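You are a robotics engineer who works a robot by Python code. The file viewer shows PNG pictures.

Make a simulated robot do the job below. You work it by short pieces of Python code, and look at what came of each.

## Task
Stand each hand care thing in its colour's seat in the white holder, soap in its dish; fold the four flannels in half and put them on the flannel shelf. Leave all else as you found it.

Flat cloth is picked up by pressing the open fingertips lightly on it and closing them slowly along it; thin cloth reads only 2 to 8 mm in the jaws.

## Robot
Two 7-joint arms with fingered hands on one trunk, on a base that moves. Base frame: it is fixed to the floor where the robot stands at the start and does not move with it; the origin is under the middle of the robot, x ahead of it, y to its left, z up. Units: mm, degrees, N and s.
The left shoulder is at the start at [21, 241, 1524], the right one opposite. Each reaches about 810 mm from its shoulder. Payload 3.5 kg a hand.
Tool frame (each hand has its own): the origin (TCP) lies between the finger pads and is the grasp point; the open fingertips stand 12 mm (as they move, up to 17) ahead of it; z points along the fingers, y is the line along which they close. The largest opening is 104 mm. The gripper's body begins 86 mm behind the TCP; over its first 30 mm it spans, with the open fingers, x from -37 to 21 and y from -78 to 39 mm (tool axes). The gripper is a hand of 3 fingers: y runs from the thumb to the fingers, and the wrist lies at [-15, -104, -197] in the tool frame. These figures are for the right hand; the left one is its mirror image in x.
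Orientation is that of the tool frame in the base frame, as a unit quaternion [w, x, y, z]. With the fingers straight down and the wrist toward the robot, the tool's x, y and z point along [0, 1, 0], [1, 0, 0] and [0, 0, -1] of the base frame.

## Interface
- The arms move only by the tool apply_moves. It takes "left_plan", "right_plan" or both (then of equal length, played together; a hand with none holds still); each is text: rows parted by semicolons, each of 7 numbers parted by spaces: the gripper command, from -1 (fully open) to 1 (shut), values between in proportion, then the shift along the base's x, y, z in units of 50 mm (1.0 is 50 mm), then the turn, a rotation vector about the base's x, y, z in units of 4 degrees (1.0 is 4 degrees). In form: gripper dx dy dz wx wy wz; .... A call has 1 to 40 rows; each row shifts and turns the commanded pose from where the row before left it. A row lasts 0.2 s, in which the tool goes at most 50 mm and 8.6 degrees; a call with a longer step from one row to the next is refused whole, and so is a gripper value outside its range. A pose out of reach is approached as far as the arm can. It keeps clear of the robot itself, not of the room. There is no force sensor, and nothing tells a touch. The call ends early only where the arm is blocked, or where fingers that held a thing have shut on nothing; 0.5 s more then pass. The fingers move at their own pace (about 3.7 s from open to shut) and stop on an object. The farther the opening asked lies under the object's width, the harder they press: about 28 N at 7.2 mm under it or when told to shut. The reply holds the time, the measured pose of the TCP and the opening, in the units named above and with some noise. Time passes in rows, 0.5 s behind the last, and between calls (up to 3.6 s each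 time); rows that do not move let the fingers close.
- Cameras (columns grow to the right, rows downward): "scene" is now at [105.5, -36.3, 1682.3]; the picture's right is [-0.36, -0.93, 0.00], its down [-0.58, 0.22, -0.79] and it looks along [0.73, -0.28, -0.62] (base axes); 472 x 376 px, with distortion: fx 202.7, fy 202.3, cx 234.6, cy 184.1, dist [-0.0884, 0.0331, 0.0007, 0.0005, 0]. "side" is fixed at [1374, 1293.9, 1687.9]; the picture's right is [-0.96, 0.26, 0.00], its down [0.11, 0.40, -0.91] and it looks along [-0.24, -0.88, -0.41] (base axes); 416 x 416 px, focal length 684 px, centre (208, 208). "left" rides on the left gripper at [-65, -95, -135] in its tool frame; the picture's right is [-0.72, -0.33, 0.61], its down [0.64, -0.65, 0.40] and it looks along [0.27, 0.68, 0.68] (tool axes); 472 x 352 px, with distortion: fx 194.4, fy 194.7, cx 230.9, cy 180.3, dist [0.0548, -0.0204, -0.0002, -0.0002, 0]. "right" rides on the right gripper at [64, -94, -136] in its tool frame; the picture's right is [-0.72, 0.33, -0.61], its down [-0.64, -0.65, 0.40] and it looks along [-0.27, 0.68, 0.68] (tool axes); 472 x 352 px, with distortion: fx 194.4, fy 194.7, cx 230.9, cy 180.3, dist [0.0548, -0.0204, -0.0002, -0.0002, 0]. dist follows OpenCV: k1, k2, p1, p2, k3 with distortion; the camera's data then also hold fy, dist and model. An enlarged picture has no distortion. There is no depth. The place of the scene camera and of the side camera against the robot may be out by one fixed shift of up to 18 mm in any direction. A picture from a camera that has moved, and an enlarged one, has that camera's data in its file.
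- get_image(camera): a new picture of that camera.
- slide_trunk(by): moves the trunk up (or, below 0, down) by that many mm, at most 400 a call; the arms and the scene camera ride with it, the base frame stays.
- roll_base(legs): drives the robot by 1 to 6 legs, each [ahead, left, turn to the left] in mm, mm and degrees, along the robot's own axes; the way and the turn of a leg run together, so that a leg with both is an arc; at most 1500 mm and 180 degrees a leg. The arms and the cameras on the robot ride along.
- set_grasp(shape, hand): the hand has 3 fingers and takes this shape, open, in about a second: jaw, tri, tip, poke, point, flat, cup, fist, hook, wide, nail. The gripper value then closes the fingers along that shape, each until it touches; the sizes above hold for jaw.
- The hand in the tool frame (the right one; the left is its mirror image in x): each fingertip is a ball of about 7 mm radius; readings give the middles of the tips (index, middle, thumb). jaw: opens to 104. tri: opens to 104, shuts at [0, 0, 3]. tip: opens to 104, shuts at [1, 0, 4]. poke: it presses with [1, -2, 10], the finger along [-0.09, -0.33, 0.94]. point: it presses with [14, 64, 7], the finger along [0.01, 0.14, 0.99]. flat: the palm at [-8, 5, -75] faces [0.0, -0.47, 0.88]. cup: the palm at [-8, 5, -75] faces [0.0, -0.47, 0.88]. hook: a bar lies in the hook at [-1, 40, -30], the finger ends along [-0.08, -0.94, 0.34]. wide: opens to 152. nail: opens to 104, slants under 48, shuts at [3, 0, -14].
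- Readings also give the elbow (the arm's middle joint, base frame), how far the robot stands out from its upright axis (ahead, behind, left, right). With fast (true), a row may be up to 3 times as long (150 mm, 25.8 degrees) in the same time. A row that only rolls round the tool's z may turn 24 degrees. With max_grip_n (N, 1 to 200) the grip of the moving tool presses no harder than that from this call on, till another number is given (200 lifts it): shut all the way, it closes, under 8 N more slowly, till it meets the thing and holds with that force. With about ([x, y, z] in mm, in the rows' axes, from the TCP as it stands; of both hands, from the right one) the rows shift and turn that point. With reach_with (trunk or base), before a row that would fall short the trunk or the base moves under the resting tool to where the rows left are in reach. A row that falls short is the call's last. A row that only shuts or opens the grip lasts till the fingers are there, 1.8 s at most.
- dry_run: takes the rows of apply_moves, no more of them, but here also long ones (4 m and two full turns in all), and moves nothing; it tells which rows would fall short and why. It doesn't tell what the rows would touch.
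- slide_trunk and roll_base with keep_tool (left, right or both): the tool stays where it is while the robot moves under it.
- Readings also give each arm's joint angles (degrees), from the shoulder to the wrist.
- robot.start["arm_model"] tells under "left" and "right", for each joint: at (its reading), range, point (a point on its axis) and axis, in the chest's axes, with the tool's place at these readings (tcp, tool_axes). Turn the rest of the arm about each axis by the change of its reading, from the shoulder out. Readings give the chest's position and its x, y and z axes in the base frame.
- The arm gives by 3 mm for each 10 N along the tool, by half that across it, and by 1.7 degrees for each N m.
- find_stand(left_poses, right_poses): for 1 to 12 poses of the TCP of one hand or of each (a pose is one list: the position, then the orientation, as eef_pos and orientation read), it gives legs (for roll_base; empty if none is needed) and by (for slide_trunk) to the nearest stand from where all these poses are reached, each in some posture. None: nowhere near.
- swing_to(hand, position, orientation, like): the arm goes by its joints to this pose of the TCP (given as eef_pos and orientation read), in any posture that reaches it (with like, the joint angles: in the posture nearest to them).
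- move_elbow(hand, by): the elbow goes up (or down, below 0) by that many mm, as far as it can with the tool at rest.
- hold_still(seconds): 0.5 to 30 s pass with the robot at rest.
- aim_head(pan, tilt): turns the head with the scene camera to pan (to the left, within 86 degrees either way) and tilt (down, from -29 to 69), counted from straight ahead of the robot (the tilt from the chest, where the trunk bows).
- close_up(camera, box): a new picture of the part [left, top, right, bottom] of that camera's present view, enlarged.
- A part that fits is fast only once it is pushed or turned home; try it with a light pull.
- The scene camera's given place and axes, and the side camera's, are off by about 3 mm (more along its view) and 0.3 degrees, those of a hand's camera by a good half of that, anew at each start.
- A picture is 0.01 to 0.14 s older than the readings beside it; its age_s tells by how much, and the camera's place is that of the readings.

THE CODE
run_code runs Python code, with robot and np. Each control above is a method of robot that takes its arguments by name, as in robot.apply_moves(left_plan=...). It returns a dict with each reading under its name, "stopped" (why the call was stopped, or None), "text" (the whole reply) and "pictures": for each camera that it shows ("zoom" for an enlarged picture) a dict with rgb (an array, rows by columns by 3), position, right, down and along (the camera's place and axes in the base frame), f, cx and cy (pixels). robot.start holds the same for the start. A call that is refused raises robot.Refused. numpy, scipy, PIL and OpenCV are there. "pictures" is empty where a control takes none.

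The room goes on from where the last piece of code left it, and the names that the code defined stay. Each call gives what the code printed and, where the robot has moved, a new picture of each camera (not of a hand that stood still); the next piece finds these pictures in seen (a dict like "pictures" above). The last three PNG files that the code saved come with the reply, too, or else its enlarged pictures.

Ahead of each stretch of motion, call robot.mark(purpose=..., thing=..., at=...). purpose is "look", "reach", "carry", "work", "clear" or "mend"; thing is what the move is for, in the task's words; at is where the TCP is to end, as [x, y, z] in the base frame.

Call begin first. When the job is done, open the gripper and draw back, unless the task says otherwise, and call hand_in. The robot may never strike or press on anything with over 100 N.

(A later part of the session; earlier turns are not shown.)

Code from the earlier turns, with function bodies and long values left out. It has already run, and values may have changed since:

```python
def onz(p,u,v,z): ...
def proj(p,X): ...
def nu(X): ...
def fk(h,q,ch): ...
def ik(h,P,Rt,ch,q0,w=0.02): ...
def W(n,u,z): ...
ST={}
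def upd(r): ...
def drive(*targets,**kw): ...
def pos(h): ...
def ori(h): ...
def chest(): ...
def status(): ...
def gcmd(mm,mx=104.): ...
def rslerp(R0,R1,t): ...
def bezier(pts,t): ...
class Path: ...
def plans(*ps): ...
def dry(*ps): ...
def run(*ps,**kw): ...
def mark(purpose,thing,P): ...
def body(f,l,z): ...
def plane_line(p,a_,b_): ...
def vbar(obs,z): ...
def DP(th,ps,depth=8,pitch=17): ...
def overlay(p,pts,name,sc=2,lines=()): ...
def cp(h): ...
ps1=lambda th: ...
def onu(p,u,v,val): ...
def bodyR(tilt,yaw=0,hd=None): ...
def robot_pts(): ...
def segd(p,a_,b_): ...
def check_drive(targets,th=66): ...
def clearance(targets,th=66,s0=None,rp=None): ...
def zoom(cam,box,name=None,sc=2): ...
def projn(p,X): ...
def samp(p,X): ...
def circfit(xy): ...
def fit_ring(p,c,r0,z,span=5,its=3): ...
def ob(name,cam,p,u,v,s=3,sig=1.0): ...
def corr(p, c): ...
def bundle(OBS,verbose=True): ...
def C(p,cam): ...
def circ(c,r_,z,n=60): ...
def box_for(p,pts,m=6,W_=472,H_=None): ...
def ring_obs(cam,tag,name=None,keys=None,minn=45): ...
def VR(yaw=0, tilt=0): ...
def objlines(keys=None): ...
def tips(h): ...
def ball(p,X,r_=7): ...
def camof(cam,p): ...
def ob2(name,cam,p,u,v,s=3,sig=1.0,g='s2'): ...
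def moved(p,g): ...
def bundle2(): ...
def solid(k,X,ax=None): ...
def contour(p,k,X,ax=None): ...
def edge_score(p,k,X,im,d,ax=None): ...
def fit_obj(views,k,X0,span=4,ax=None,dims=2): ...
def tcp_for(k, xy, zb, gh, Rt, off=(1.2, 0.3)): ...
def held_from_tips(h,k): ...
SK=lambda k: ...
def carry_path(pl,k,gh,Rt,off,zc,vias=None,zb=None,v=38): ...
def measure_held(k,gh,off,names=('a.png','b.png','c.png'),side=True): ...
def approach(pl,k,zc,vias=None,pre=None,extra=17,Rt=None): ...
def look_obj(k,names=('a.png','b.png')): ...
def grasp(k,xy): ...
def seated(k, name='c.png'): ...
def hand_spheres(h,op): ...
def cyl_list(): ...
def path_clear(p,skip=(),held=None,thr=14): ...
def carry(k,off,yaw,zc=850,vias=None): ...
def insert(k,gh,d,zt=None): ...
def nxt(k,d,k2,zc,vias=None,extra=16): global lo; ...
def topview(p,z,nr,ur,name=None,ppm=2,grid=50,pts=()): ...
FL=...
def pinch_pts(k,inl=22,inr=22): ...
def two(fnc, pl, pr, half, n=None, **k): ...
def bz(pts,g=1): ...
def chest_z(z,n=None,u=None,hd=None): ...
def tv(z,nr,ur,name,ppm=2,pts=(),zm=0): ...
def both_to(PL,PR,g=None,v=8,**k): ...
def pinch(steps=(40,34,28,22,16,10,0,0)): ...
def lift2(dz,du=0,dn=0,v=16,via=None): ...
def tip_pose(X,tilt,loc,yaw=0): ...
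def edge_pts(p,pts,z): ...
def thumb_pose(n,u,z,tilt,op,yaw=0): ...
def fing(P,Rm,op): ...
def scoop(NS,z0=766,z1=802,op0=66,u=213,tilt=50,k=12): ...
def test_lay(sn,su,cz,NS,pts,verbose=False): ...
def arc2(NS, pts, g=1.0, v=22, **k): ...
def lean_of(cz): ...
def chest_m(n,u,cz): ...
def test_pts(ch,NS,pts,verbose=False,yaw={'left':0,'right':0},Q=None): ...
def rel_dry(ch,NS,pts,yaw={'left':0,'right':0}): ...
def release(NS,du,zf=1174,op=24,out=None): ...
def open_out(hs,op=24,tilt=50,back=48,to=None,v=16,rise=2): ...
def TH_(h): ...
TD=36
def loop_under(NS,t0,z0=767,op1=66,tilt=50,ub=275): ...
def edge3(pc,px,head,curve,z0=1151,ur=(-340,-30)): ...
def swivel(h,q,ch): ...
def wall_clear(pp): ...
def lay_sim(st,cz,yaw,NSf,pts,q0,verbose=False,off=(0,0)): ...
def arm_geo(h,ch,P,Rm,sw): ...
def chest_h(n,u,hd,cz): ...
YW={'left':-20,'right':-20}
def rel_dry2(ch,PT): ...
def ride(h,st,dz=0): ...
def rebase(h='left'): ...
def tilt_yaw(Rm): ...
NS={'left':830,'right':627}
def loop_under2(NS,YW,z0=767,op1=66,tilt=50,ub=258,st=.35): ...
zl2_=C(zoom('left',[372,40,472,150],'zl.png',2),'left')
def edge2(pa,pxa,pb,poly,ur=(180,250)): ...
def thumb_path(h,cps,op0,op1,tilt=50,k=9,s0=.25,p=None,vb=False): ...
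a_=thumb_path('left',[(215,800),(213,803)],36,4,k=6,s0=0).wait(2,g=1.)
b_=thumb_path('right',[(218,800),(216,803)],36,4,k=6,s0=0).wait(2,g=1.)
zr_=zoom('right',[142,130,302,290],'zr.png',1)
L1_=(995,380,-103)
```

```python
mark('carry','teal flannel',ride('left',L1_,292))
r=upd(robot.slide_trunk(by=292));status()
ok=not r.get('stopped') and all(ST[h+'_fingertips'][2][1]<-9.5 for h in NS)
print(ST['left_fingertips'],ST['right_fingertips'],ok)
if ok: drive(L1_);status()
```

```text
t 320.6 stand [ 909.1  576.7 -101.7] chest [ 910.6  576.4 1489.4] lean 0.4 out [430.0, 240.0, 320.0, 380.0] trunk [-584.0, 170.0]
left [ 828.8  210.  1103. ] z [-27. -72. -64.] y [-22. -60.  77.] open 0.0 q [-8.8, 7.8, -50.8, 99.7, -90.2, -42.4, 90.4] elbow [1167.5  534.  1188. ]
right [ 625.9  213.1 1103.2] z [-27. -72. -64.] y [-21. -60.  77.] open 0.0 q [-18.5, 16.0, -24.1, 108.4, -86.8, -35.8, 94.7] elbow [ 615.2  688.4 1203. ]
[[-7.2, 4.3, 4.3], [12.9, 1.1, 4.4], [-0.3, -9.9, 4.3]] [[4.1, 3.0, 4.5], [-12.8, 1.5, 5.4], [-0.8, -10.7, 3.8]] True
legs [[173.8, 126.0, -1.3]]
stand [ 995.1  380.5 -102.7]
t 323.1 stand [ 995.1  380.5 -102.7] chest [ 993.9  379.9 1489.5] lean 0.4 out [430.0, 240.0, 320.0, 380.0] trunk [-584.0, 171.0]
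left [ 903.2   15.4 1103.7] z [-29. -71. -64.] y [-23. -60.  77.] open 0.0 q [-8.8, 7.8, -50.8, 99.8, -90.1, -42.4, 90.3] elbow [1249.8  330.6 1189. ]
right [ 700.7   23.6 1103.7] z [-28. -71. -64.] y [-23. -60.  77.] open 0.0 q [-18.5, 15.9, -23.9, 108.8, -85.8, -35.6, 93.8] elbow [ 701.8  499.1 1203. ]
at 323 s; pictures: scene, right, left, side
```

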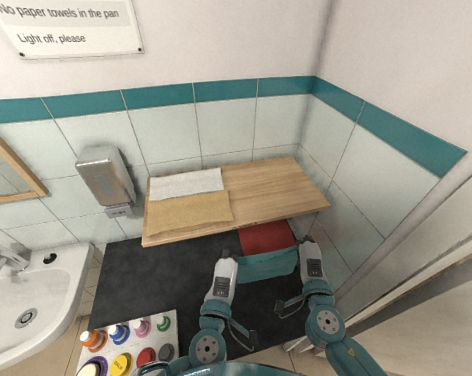

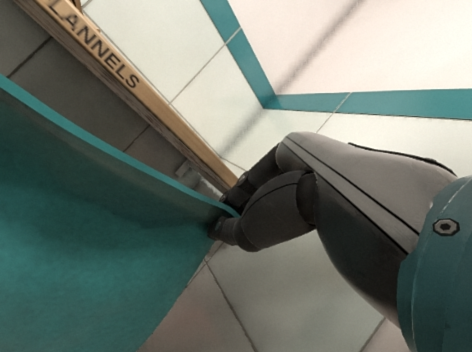

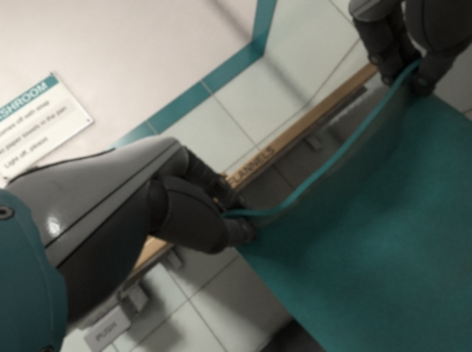

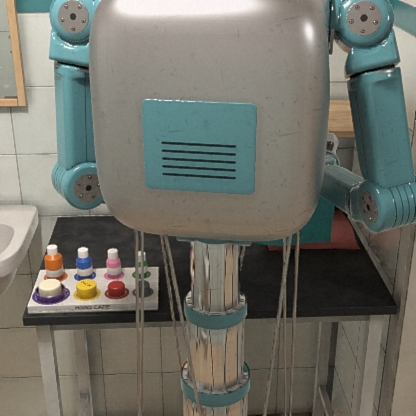

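```python
rebase('left');rebase('right')
def arc3(NS,pts,g=1.,v=22,tn=.5,**k):
    ps=[]
    for h,n1 in NS.items():
        p=cp(h);P0=nu(p.P0);t0,y0=tilt_yaw(p.R0)
        cps=[(P0[1],P0[2],t0)]+[tuple(x[h]) if isinstance(x,dict) else x for x in pts]
        Rfix=p.R0@VR(YW[h],t0).T
        def f(t,cps=cps,P0=P0,n1=n1,Rfix=Rfix,h=h):
            x=bezier(cps,t);s=min(1,t/tn);s=s*s*(3-2*s)
            return W(P0[0]+(n1-P0[0])*s,x[0],x[1]),rslerp(Rfix,np.eye(3),s)@VR(YW[h],x[2]),g
        p.fn(f,v=v,**k);ps.append(p)
    return ps
NS={'left':829,'right':622}
ps=arc3(NS,[(25,1230,50),(15,1295,50),(-100,1265,50),(-230,1270,50),(-316,1306,50)],v=25,tn=.4)
print([len(p.L) for p in ps])
for a1,b1 in zip(ps[0].L,ps[1].L): print(np.round(nu(a1[0])),np.round(nu(b1[0])))
dry(*ps);[path_clear(p) for p in ps]
q=ST['right_joint angles'];ch=chest()
for P,Rm,g in ps[1].L:
    q,e,er=ik('right',P,Rm,ch,q);pp=fk('right',q,ch)[2];g_,d=arm_geo('right',ch,P,Rm,32)
    print(np.round(nu(P)[1]),np.round(nu(pp[3])),swivel('right',q,ch),round(wall_clear(pp)),'at 32:',round(wall_clear(g_)),round(d))
```

```text
[21, 21]
[ 903.   16. 1117.] [ 700.   24. 1117.]
[ 898.   17. 1141.] [ 695.   23. 1141.]
[ 890.   17. 1164.] [ 687.   22. 1164.]
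[ 879.   16. 1185.] [ 675.   19. 1185.]
[ 865.   11. 1205.] [ 661.   14. 1205.]
[ 851.    4. 1223.] [ 646.    6. 1222.]
[ 837.   -8. 1239.] [ 632.   -6. 1238.]
[ 829.  -26. 1252.] [ 623.  -24. 1251.]
[ 829.  -49. 1261.] [ 622.  -47. 1261.]
[ 829.  -72. 1267.] [ 622.  -70. 1266.]
[ 829.  -96. 1270.] [ 622.  -95. 1270.]
[ 829. -121. 1273.] [ 622. -119. 1273.]
[ 829. -145. 1275.] [ 622. -143. 1275.]
[ 829. -169. 1277.] [ 622. -168. 1277.]
[ 829. -193. 1279.] [ 622. -192. 1279.]
[ 829. -217. 1282.] [ 622. -216. 1282.]
[ 829. -241. 1285.] [ 622. -241. 1285.]
[ 829. -265. 1290.] [ 622. -265. 1290.]
[ 829. -289. 1296.] [ 622. -288. 1296.]
[ 829. -307. 1302.] [ 622. -307. 1302.]
[ 829. -316. 1306.] [ 622. -316. 1306.]
21 rows: left hand would fall short: row 4, 5, 6 (row 4: the arm would meet the robot's body; short by 6.0 mm and 0.0 degrees; another posture of the arm reaches the last pose; with reach_with the robot looks for a place from which the rows are in reach)
left fingertips at the last pose, as now bent (base frame): [[738.0, -480.0, 1306.0], [756.0, -490.0, 1303.0], [748.0, -475.0, 1296.0]]
right fingertips at the last pose, as now bent (base frame): [[546.0, -444.0, 1306.0], [531.0, -435.0, 1304.0], [545.0, -433.0, 1295.0]]
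clearance {'wall': 15}
clearance {'wall': 17}
24.0 [ 701.  502. 1204.] (13, 223) 176 at 32: 156 373
23.0 [ 692.  503. 1206.] (15, 232) 171 at 32: 153 352
22.0 [ 678.  501. 1209.] (19, 238) 161 at 32: 148 334
19.0 [ 660.  496. 1214.] (25, 244) 147 at 32: 140 318
14.0 [ 640.  489. 1219.] (31, 247) 131 at 32: 129 307
6.0 [ 620.  478. 1226.] (36, 249) 112 at 32: 114 301
-6.0 [ 603.  464. 1232.] (40, 249) 92 at 32: 99 300
-24.0 [ 592.  443. 1236.] (42, 247) 76 at 32: 85 307
-47.0 [ 591.  418. 1235.] (41, 243) 66 at 32: 77 319
-70.0 [ 593.  393. 1235.] (40, 238) 58 at 32: 69 335
-95.0 [ 596.  369. 1235.] (38, 231) 51 at 32: 60 353
-119.0 [ 602.  346. 1237.] (37, 224) 44 at 32: 53 373
-143.0 [ 607.  324. 1241.] (36, 215) 42 at 32: 48 393
-168.0 [ 614.  303. 1246.] (35, 205) 38 at 32: 42 414
-192.0 [ 621.  281. 1252.] (34, 194) 37 at 32: 40 435
-216.0 [ 629.  260. 1261.] (33, 181) 39 at 32: 37 457
-241.0 [ 638.  239. 1272.] (32, 167) 41 at 32: 37 478
-265.0 [ 647.  218. 1285.] (30, 151) 47 at 32: 40 499
-288.0 [ 658.  198. 1302.] (29, 132) 58 at 32: 48 520
-307.0 [ 667.  181. 1318.] (28, 115) 67 at 32: 56 536
-316.0 [ 672.  173. 1327.] (28, 106) 72 at 32: 61 543
at 327 s; pictures: scene, side
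```

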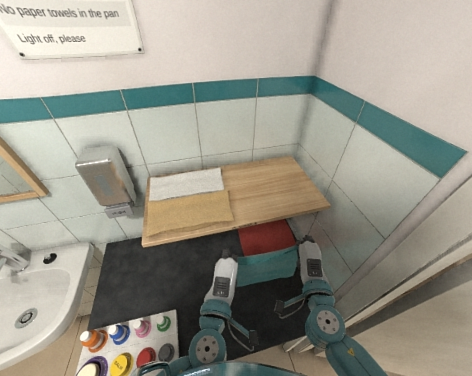

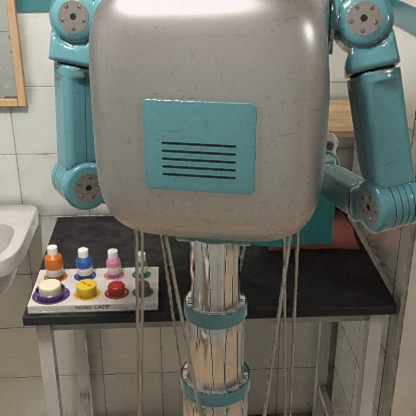

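```python
ps=arc3(NS,[(-22,1200,50),(-8,1295,50),(-100,1265,50),(-230,1270,50),(-316,1306,50)],v=25,tn=.4)
print([len(p.L) for p in ps])
for a1,b1 in zip(ps[0].L[:10],ps[1].L): print(np.round(nu(a1[0])),np.round(nu(b1[0])))
dry(*ps);[path_clear(p) for p in ps]
```

```text
[20, 20]
[ 902.   11. 1116.] [ 700.   18. 1116.]
[ 897.    4. 1139.] [ 694.   10. 1138.]
[ 887.   -2. 1160.] [ 684.    2. 1159.]
[ 875.   -8. 1180.] [ 671.   -5. 1179.]
[ 861.  -15. 1198.] [ 657.  -12. 1197.]
[ 847.  -23. 1216.] [ 642.  -21. 1215.]
[ 834.  -35. 1233.] [ 629.  -33. 1231.]
[ 829.  -53. 1248.] [ 622.  -50. 1247.]
[ 829.  -75. 1259.] [ 622.  -72. 1258.]
[ 829.  -98. 1265.] [ 622.  -95. 1265.]
20 rows: every row is in reach
left fingertips at the last pose, as now bent (base frame): [[738.0, -480.0, 1307.0], [756.0, -490.0, 1304.0], [748.0, -476.0, 1296.0]]
right fingertips at the last pose, as now bent (base frame): [[546.0, -444.0, 1306.0], [531.0, -435.0, 1304.0], [546.0, -433.0, 1295.0]]
clearance {'wall': 15}
clearance {'wall': 17}
at 332 s; pictures: scene, side
```

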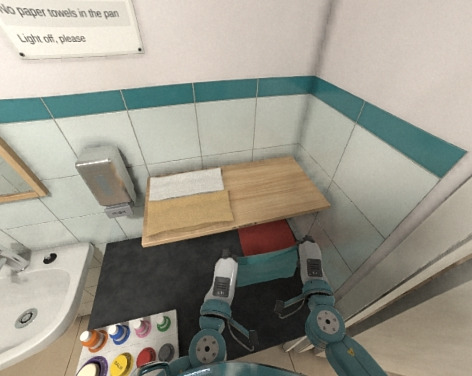

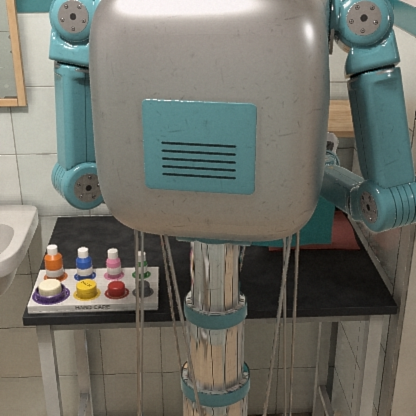

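```python
def split(p,k):
    a1=Path(p.h,p.P0,p.R0,p.g0);a1.L=p.L[:k];b1=Path(p.h,*p.L[k-1]);b1.L=p.L[k:];return a1,b1
S_=[split(p,9) for p in ps]
mark('carry','teal flannel',ps[0].end[0]);r=run(S_[0][0],S_[1][0])
q=ST['right_joint angles'];ch=chest();print('elbow',nu(np.array(ST['right_elbow'])),swivel('right',q,ch));wc=1e9
for P,Rm,g in S_[1][1].L:
    q,e,er=ik('right',P,Rm,ch,q);wc=min(wc,wall_clear(fk('right',q,ch)[2]))
print('predicted clearance',wc)
if wc>25 and not r.get('stopped'):
    r=run(S_[0][1],S_[1][1]);status();print(swivel('right',ST['right_joint angles'],chest()))
zz=tv(1151,(540,920),(-380,-20),'tv.png',2.4)
```

```text
left 9 rows; at [ 829.1  -75.3 1258.6] err [ 0.1 -0.6 -0. ] rot err 0.1 open 0.0
right 9 rows; at [ 622.1  -72.9 1256.7] err [ 0.1 -1.  -1. ] rot err 0.4 open 0.0
elbow [ 606.2  394.3 1227. ] (36, 236)
predicted clearance 43.03998289952902
left 11 rows; at [ 829.1 -316.  1306.1] err [ 0.1 -0.   0.1] rot err 0.1 open 0.0
right 11 rows; at [ 621.5 -316.4 1305.7] err [-0.5 -0.4 -0.3] rot err 0.3 open 0.0
t 338.7 stand [ 995.2  380.3 -102.7] chest [ 994.2  379.2 1489.4] lean 0.4 out [780.0, 240.0, 300.0, 330.0] trunk [-584.0, 171.0]
left [ 829.1 -316.  1306.1] z [-26. -72. -64.] y [-22. -61.  77.] open 0.0 q [56.8, -1.5, -51.4, 56.4, -33.8, -36.9, 72.7] elbow [1136.    58.6 1338. ]
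right [ 621.5 -316.4 1305.7] z [-27. -72. -64.] y [-22. -61.  76.] open 0.0 q [52.5, 6.5, -25.7, 54.1, -35.9, -27.7, 58.3] elbow [ 677.1  172.1 1325. ]
(25, 106)
at 339 s; pictures: scene, right, left, side, tv.png
```

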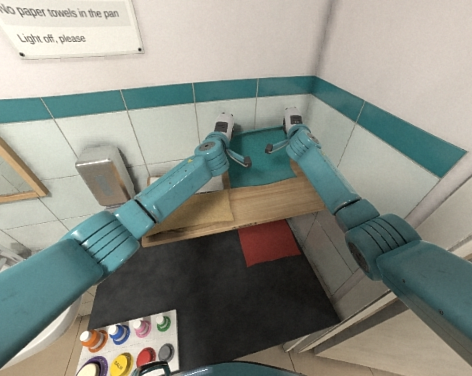

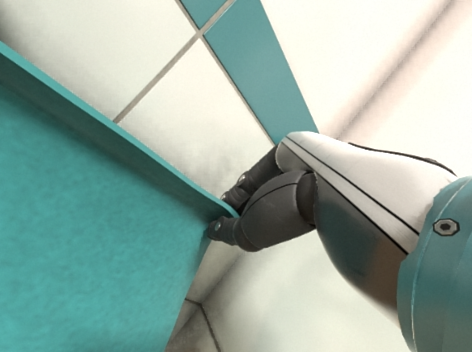

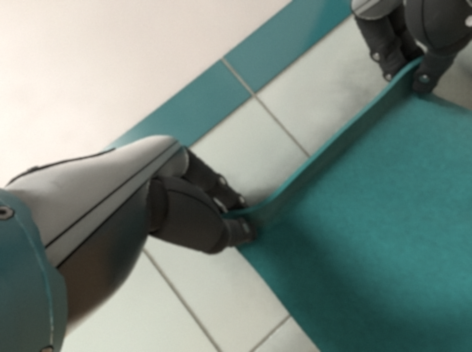

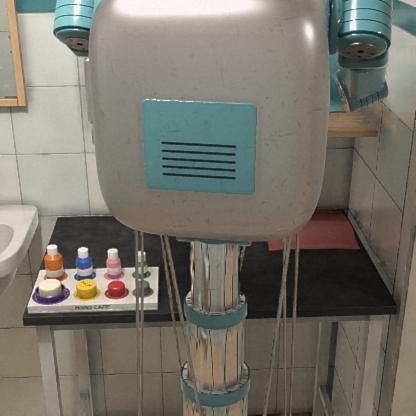

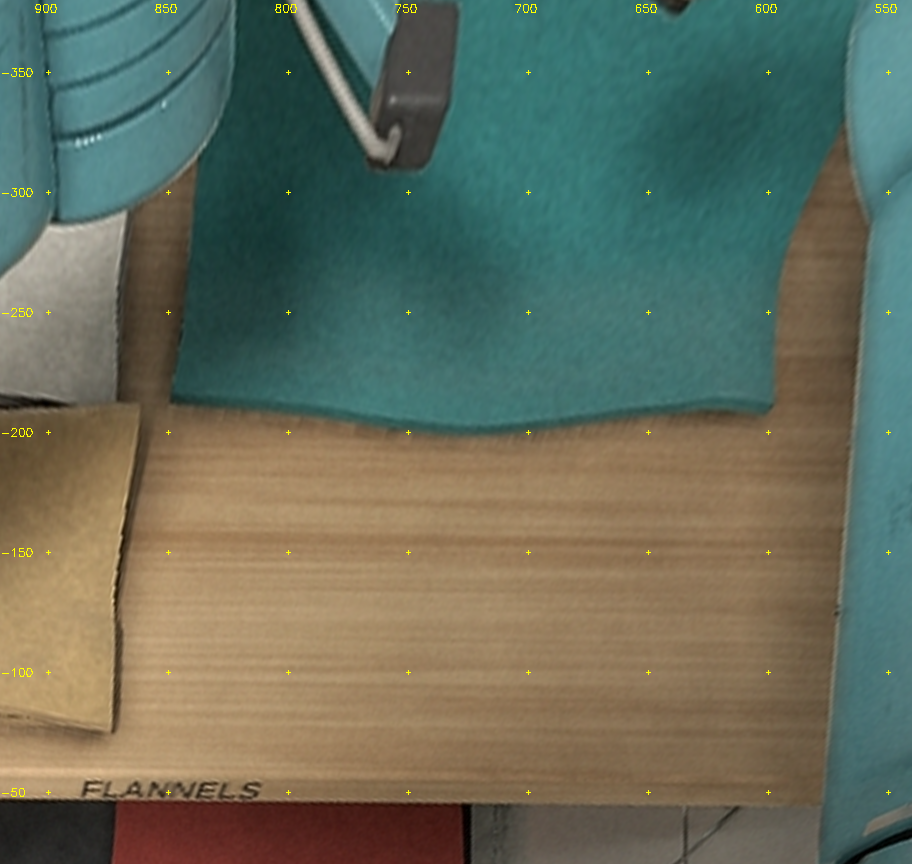

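```python
ps=arc3(NS,[(-314,1245,50),(-292,1205,50),(-237,1179,50)],v=14)
dry(*ps);[path_clear(p) for p in ps]
q=ST['right_joint angles'];ch=chest();wc=1e9
for P,Rm,g in ps[1].L:
    q,e,er=ik('right',P,Rm,ch,q);wc=min(wc,wall_clear(fk('right',q,ch)[2]))
print('predicted clearance',wc)
mark('work','teal flannel',ps[0].end[0]);r=run(*ps)
print('elbow',nu(np.array(ST['right_elbow'])),swivel('right',ST['right_joint angles'],chest()))
zz=tv(1151,(540,920),(-380,-20),'tv.png',2.4)
zr_=C(zoom('right',[0,20,260,290],'zr.png',2),'right');zl_=C(zoom('left',[212,20,472,290],'zl.png',2),'left')
```

```text
13 rows: every row is in reach
left fingertips at the last pose, as now bent (base frame): [[754.0, -403.0, 1180.0], [772.0, -413.0, 1177.0], [764.0, -398.0, 1169.0]]
right fingertips at the last pose, as now bent (base frame): [[562.0, -367.0, 1179.0], [548.0, -358.0, 1177.0], [563.0, -356.0, 1167.0]]
clearance {'shelf': 13, 'wall': 15}
clearance {'shelf': 13, 'wall': 17}
predicted clearance 78.48144420842152
left 13 rows; at [ 829.  -237.5 1179.7] err [-0.  -0.5  0.7] rot err 0.1 open 0.0
right 13 rows; at [ 621.9 -237.2 1178.8] err [-0.1 -0.2 -0.2] rot err 0.4 open 0.0
elbow [ 680.9  251.6 1245. ] (21, 132)
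at 349 s; pictures: scene, right, left, side, tv.png, zr.png, zl.png
```

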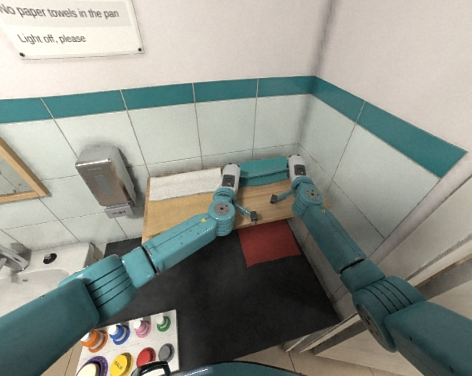

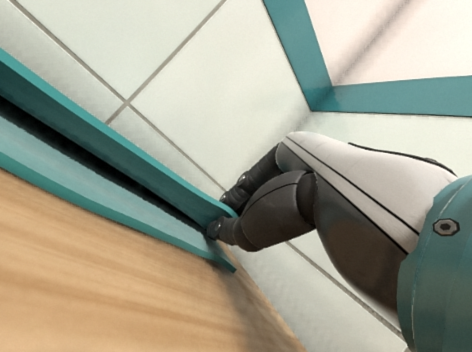

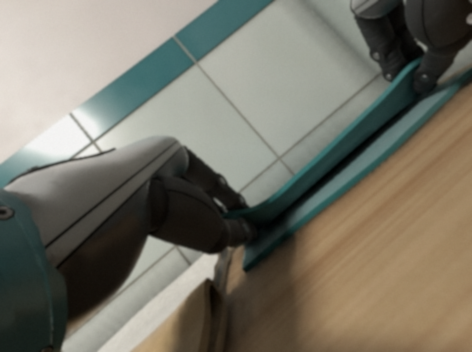

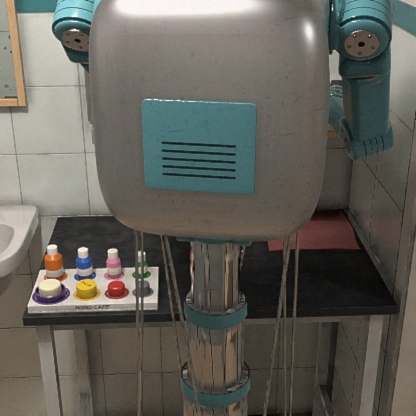

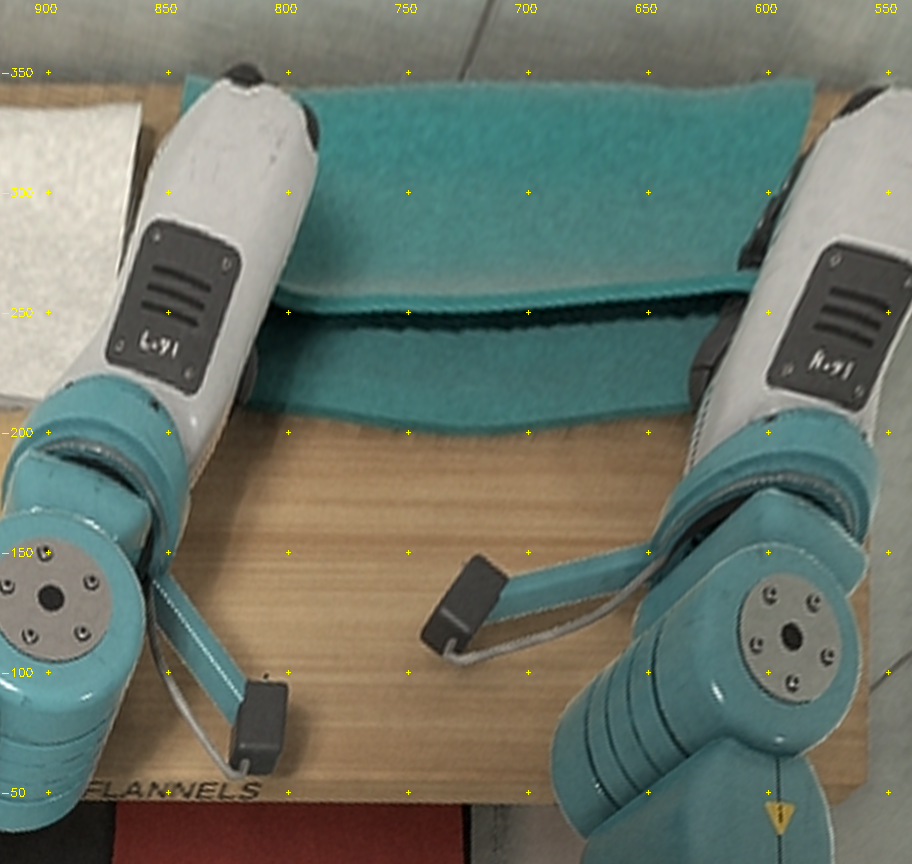

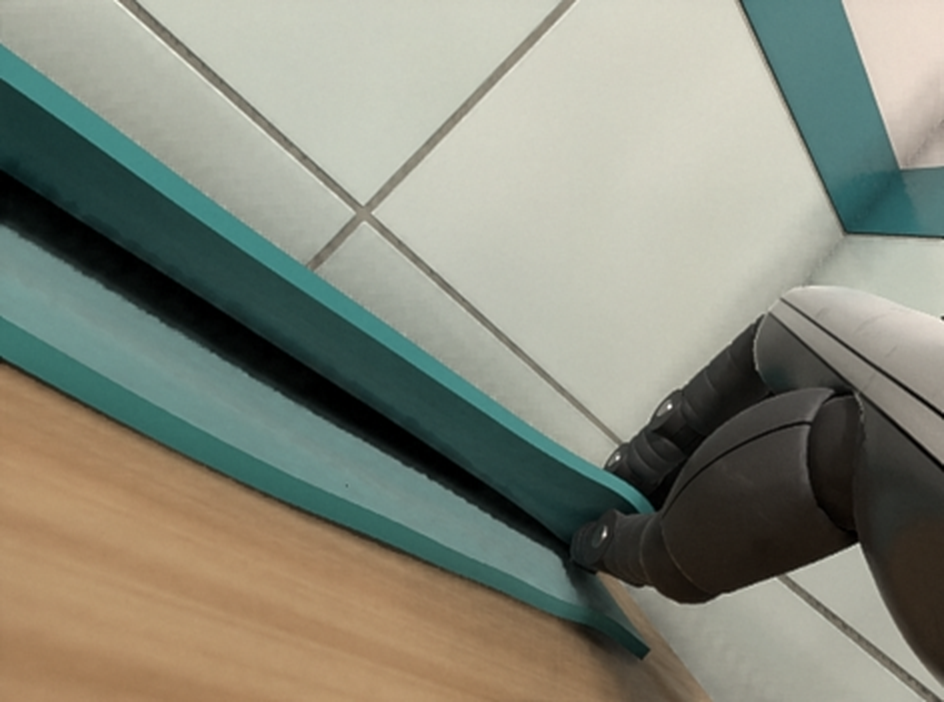

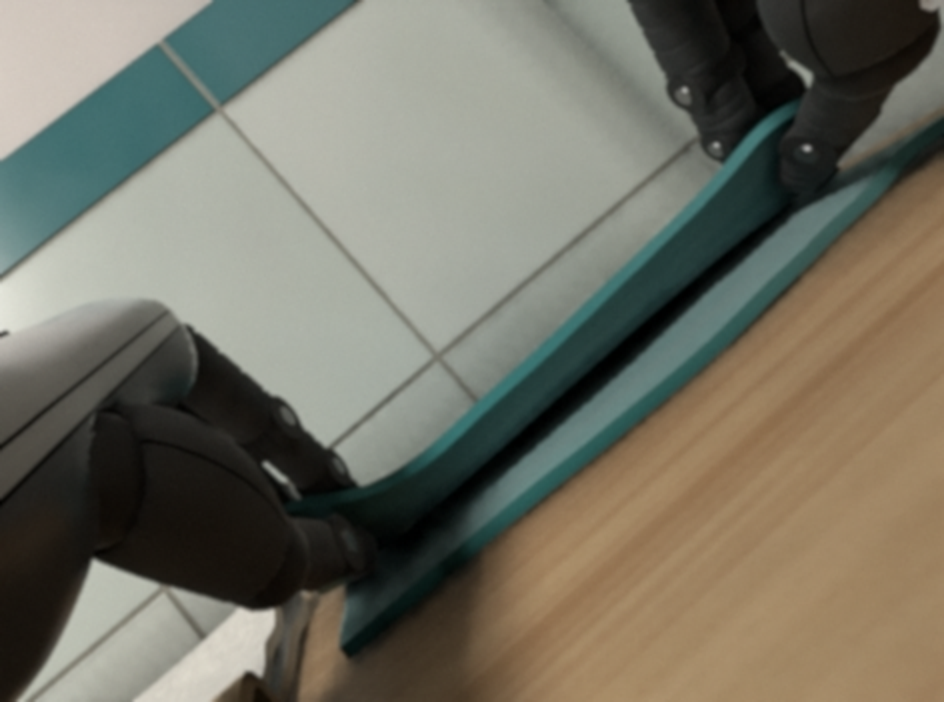

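```python
top=[(805,-257),(790,-252),(750,-254),(700,-256),(650,-260),(612,-263)]
print(edge3(zr_,[(50,100),(200,207),(350,312),(500,420),(600,478)],zz,top,1151,(-300,-120)))
print(edge3(zl_,[(370,493),(450,447),(550,350),(650,252),(720,185)],zz,top,1151,(-300,-120)))
print([np.round(nu(onz(zl_,x/2,y/2,1148.5))) for x,y in[(348,655),(450,575),(600,460),(800,285)]])
print([np.round(nu(onz(zr_,x/2,y/2,1148.5))) for x,y in[(645,658),(500,592),(350,528),(200,460),(60,392)]])
```

```text
[array([ 772.3, -224.5, 1177.2]), array([ 751.6, -224.5, 1177.9]), array([ 723.7, -224.5, 1179.2]), array([ 681.6, -226.5, 1180.3]), array([ 646.6, -224. , 1185. ])]
[array([ 814.9, -225. , 1179.9]), array([ 785.6, -227. , 1174.3]), array([ 739.7, -226. , 1177.1]), array([ 691.7, -225.5, 1180.2]), array([ 655.9, -226.5, 1181.9])]
[array([ 851., -221., 1148.]), array([ 813., -214., 1148.]), array([ 762., -203., 1148.]), array([ 686., -201., 1148.])]
[array([ 590., -214., 1148.]), array([ 659., -208., 1148.]), array([ 701., -204., 1148.]), array([ 728., -202., 1148.]), array([ 746., -202., 1148.])]
at 349 s; pictures: none, as the robot has not moved
```

```python
ps=release(NS,12,zf=1177)
mark('work','teal flannel',ps[0].end[0]);run(*ps)
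ps=open_out(NS,to={'left':(W(880,-135,1225),VR(-20,38)),'right':(W(692,-135,1225),VR(-20,38))},v=16,rise=4,back=46)
for P,Rm,g in ps[0].L: print(np.round(nu(P)),end=' ')
[path_clear(p) for p in ps];dry(*ps)
q=ST['right_joint angles'];ch=chest();wc=1e9
for P,Rm,g in ps[1].L:
    q,e,er=ik('right',P,Rm,ch,q);wc=min(wc,wall_clear(fk('right',q,ch)[2]))
print('predicted clearance',wc)
mark('clear','teal flannel',ps[0].end[0]);r=run(*ps);status()
zz=tv(1155,(540,920),(-380,-20),'tv.png',2.4)
```

```text
left 2 rows; at [ 829.1 -226.  1176.7] err [ 0.1 -1.  -0.3] rot err 0.1 open 0.0
right 2 rows; at [ 622.2 -225.1 1176.6] err [ 0.2 -0.1 -0.4] rot err 0.4 open 0.0
[ 829. -226. 1178.] [ 828. -228. 1180.] [ 827. -230. 1182.] [ 827. -232. 1185.] [ 827. -232. 1185.] [ 827. -224. 1185.] [ 827. -209. 1186.] [ 829. -195. 1188.] [ 833. -182. 1191.] [ 840. -169. 1196.] [ 848. -159. 1202.] [ 857. -150. 1209.] [ 867. -143. 1216.] [ 876. -137. 1222.] [ 880. -135. 1225.] clearance {'shelf': 9}
clearance {'shelf': 9}
15 rows: every row is in reach
left fingertips at the last pose, as now bent (base frame): [[825.0, -313.0, 1224.0], [843.0, -322.0, 1222.0], [836.0, -307.0, 1216.0]]
right fingertips at the last pose, as now bent (base frame): [[652.0, -281.0, 1223.0], [637.0, -272.0, 1222.0], [654.0, -268.0, 1214.0]]
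predicted clearance 65.34675382426795
left 15 rows; at [ 880.4 -135.1 1225.3] err [ 0.4 -0.1  0.3] rot err 0.3 open 22.4
right 15 rows; at [ 692.1 -134.9 1224.5] err [ 0.1  0.1 -0.5] rot err 0.2 open 24.2
t 353.6 stand [ 995.2  380.3 -102.7] chest [ 994.3  379.1 1489.6] lean 0.4 out [600.0, 240.0, 350.0, 390.0] trunk [-584.0, 171.0]
left [ 880.4 -135.1 1225.3] z [-22. -58. -79.] y [-27. -74.  62.] open 22.4 q [36.2, 14.4, -61.3, 104.1, -25.7, -67.8, 64.3] elbow [1230.9  113.1 1256. ]
right [ 692.1 -134.9 1224.5] z [-21. -58. -79.] y [-27. -74.  61.] open 24.2 q [21.4, 17.9, -31.2, 106.6, -24.7, -58.7, 48.9] elbow [ 649.9  307.4 1226. ]
at 354 s; pictures: scene, right, left, side, tv.png
```

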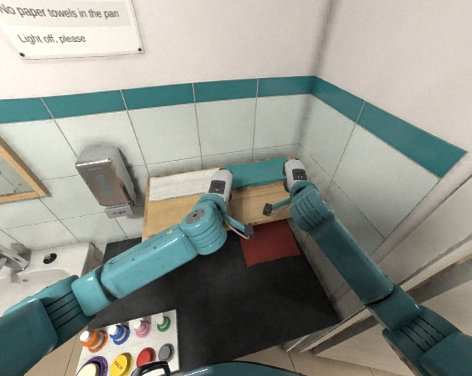

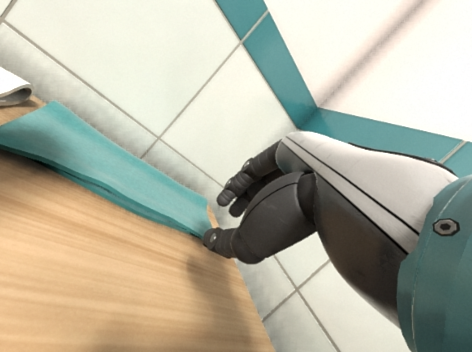

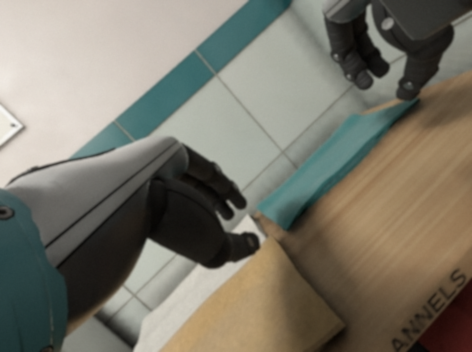

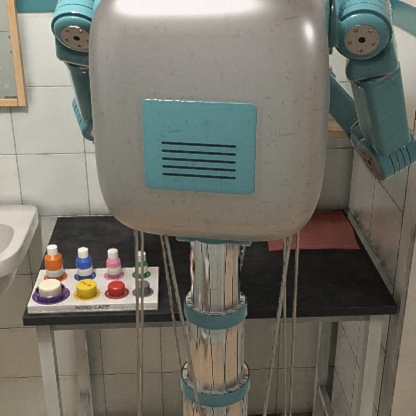

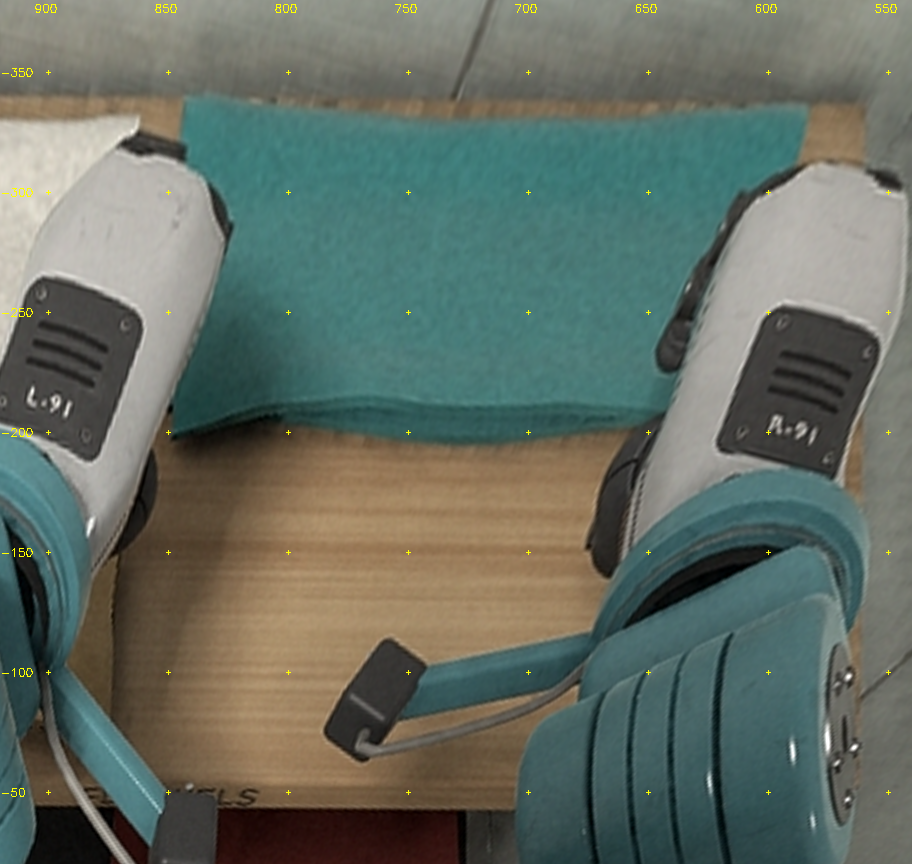

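```python
T2=(912,572,-102)
print(nu(ride('left',T2,-295)),nu(ride('right',T2,-295)))
mark('reach','red flannel',ride('left',T2,-295))
r=drive(T2)
zz=tv(1155,(540,1150),(-380,-20),'tv1.png',1.7)
if not r.get('stopped'): upd(robot.slide_trunk(by=-295))
status()
zz=tv(805,(520,880),(-360,0),'tv.png',2.2,pts=list(FL['red']))
```

```text
[803.6  55.2 930.3] [615.3  53.1 929.5]
legs [[-169.4, -122.2, 0.7]]
stand [ 912.3  572.2 -102.3]
t 359.7 stand [ 912.2  572.7 -102.3] chest [ 903.1  524.2 1194.5] lean 7.9 out [600.0, 240.0, 300.0, 300.0] trunk [-289.0, 465.0]
left [805.   53.8 931. ] z [-21. -58. -79.] y [-26. -74.  62.] open 22.4 q [15.5, -4.4, -37.2, 113.4, -35.8, -55.6, 32.2] elbow [1080.7  401.5  898. ]
right [616.8  52.1 929.9] z [-21. -58. -79.] y [-26. -74.  61.] open 24.2 q [13.7, 0.1, -14.6, 117.3, -26.2, -52.6, 24.0] elbow [658.  498.1 895. ]
at 360 s; pictures: scene, right, left, side, tv1.png, tv.png
```

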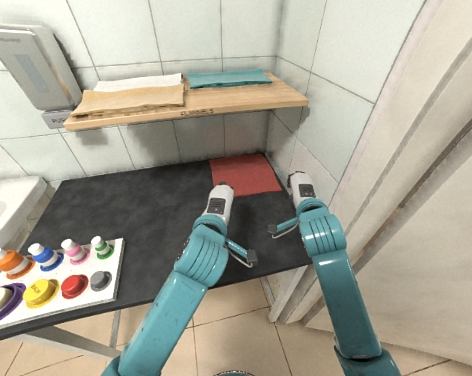

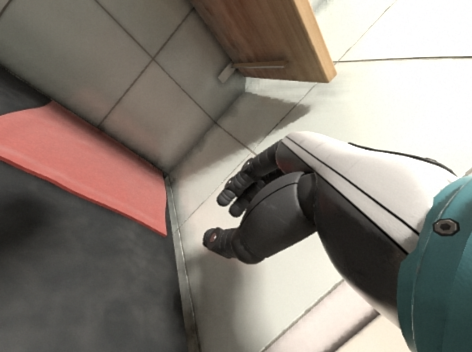

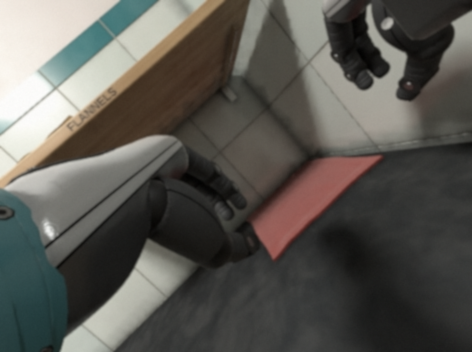

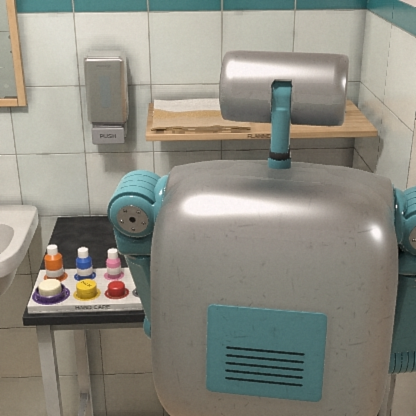

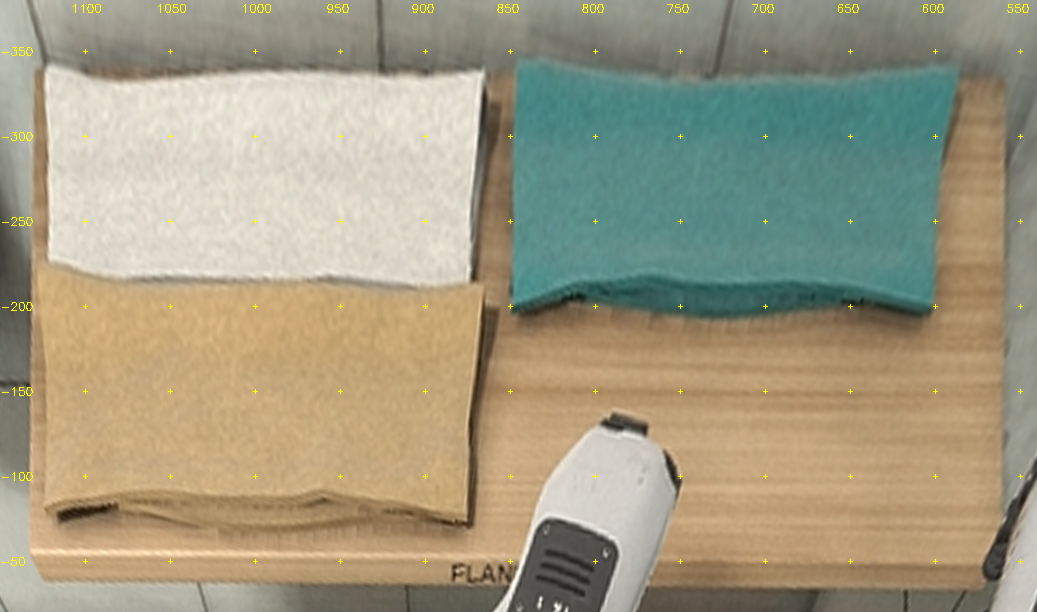

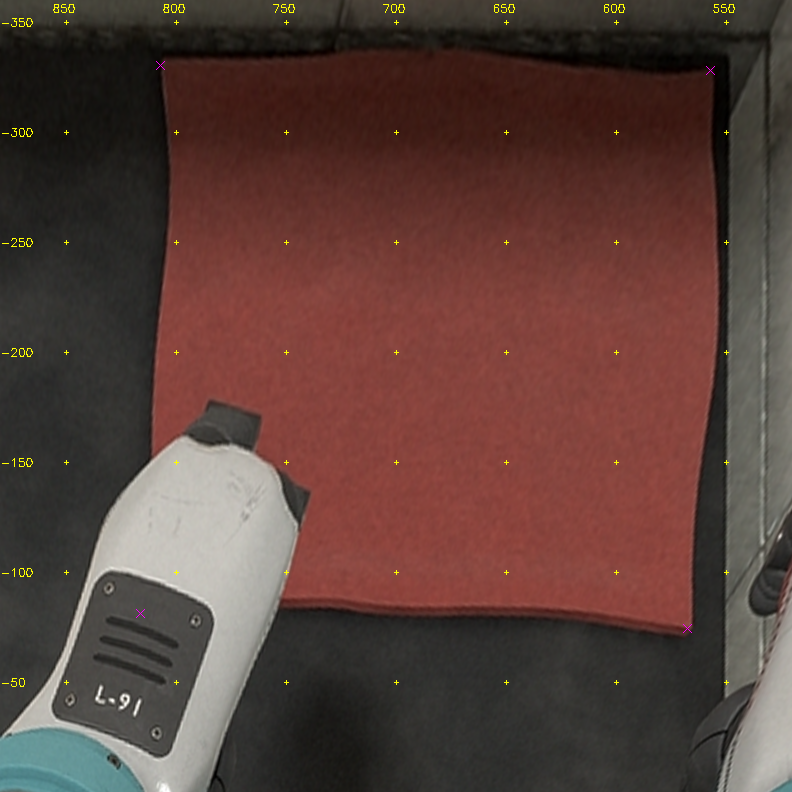

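```python
rebase('left');rebase('right')
pr={'left':(785,-121),'right':(598,-115)}
ps=[]
for h in pr:
    p=cp(h);P,Rm=tip_pose((*pr[h],807.9),TD,TH_(h),YW[h])
    p.to(P,Rm,via=[P+W(8,45,75),P+W(0,0,40)],v=22,rt=(0,.7));ps.append(p)
ps2=[]
for p,du in zip(ps,(300,294)):
    q=Path(p.h,*p.end);q.to(q.P0+W(40,du,0),via=[q.P0+W(22,du*.35,0),q.P0+W(40,du*.7,0)],v=20*du/300);ps2.append(q)
full=[]
for p,q in zip(ps,ps2):
    f=cp(p.h);f.L=p.L+q.L;full.append(f)
print([len(p.L) for p in ps+ps2]);dry(*full);[path_clear(p) for p in full]
q=ST['right_joint angles'];ch=chest();wc=[]
for P,Rm,g in full[1].L:
    q,e,er=ik('right',P,Rm,ch,q);g_,d=arm_geo('right',ch,P,Rm,30);wc.append((round(wall_clear(fk('right',q,ch)[2])),round(wall_clear(g_)),round(d)))
print(wc)
```

```text
[12, 12, 17, 17]
29 rows: every row is in reach
left fingertips at the last pose, as now bent (base frame): [[823.0, -17.0, 829.0], [838.0, -26.0, 829.0], [845.0, 7.0, 807.0]]
right fingertips at the last pose, as now bent (base frame): [[649.0, 14.0, 830.0], [635.0, 23.0, 830.0], [661.0, 44.0, 808.0]]
clearance {}
clearance {'sidewall': 29}
[(86, 79, 363), (82, 69, 383), (77, 58, 403), (74, 51, 424), (70, 43, 444), (68, 37, 465), (65, 33, 486), (64, 29, 506), (63, 28, 527), (62, 30, 545), (62, 32, 557), (62, 34, 562), (64, 35, 553), (66, 35, 537), (68, 39, 521), (72, 43, 505), (75, 49, 490), (79, 57, 474), (82, 64, 459), (88, 72, 444), (91, 82, 430), (96, 91, 415), (103, 101, 402), (112, 112, 388), (122, 122, 375), (134, 134, 362), (147, 146, 350), (157, 157, 341), (162, 162, 336)]
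at 360 s; pictures: scene, side
```

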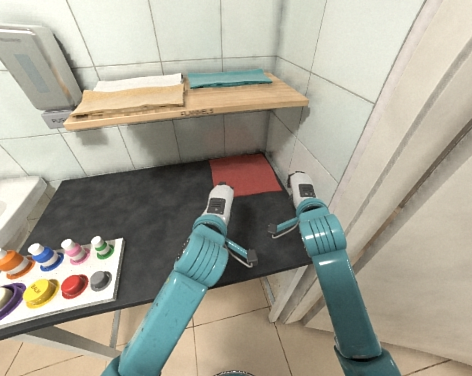

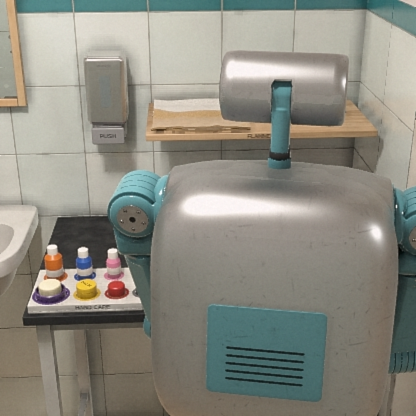

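```python
mark('reach','red flannel',ps[0].end[0]);r=run(*ps)
print(ST['left_fingertips'],ST['right_fingertips'],'elbow',nu(np.array(ST['right_elbow'])))
if not r.get('stopped'):
    S_=[split(p,11) for p in ps2]
    mark('carry','red flannel',ps2[0].end[0]);r=run(S_[0][0],S_[1][0])
    for h in NS: print(h,np.round(nu(pos(h)+ori(h)@np.array(ST[h+'_fingertips'][2])),1))
    zr_=C(zoom('right',[0,170,290,330],'zr.png',2),'right');zl_=C(zoom('left',[200,40,460,300],'zl.png',2),'left')
    zz=tv(805,(540,920),(-160,200),'tv.png',2.4)
```

```text
left 12 rows; at [ 780.1 -132.3  823.4] err [-0.2  1.4  1.6] rot err 0.2 open 22.6
right 12 rows; at [ 593.6 -128.1  824.5] err [0.6 0.4 2.1] rot err 0.5 open 24.2
[[-6.5, 18.8, 3.6], [11.7, 19.2, 4.4], [0.4, -17.5, 3.8]] [[5.2, 19.3, 3.8], [-11.1, 18.8, 3.4], [-1.2, -18.6, 2.6]] elbow [622.4 336.4 988. ]
left 11 rows; at [813.7  64.8 824.3] err [-0.7 -1.7  2.5] rot err 0.4 open 22.4
right 11 rows; at [626.7  64.7 825.3] err [-0.3 -2.8  2.9] rot err 0.6 open 24.7
left [819.7  76.5 810.5]
right [631.4  76.8 811.9]
at 365 s; pictures: scene, right, left, side, zr.png, zl.png, tv.png
```

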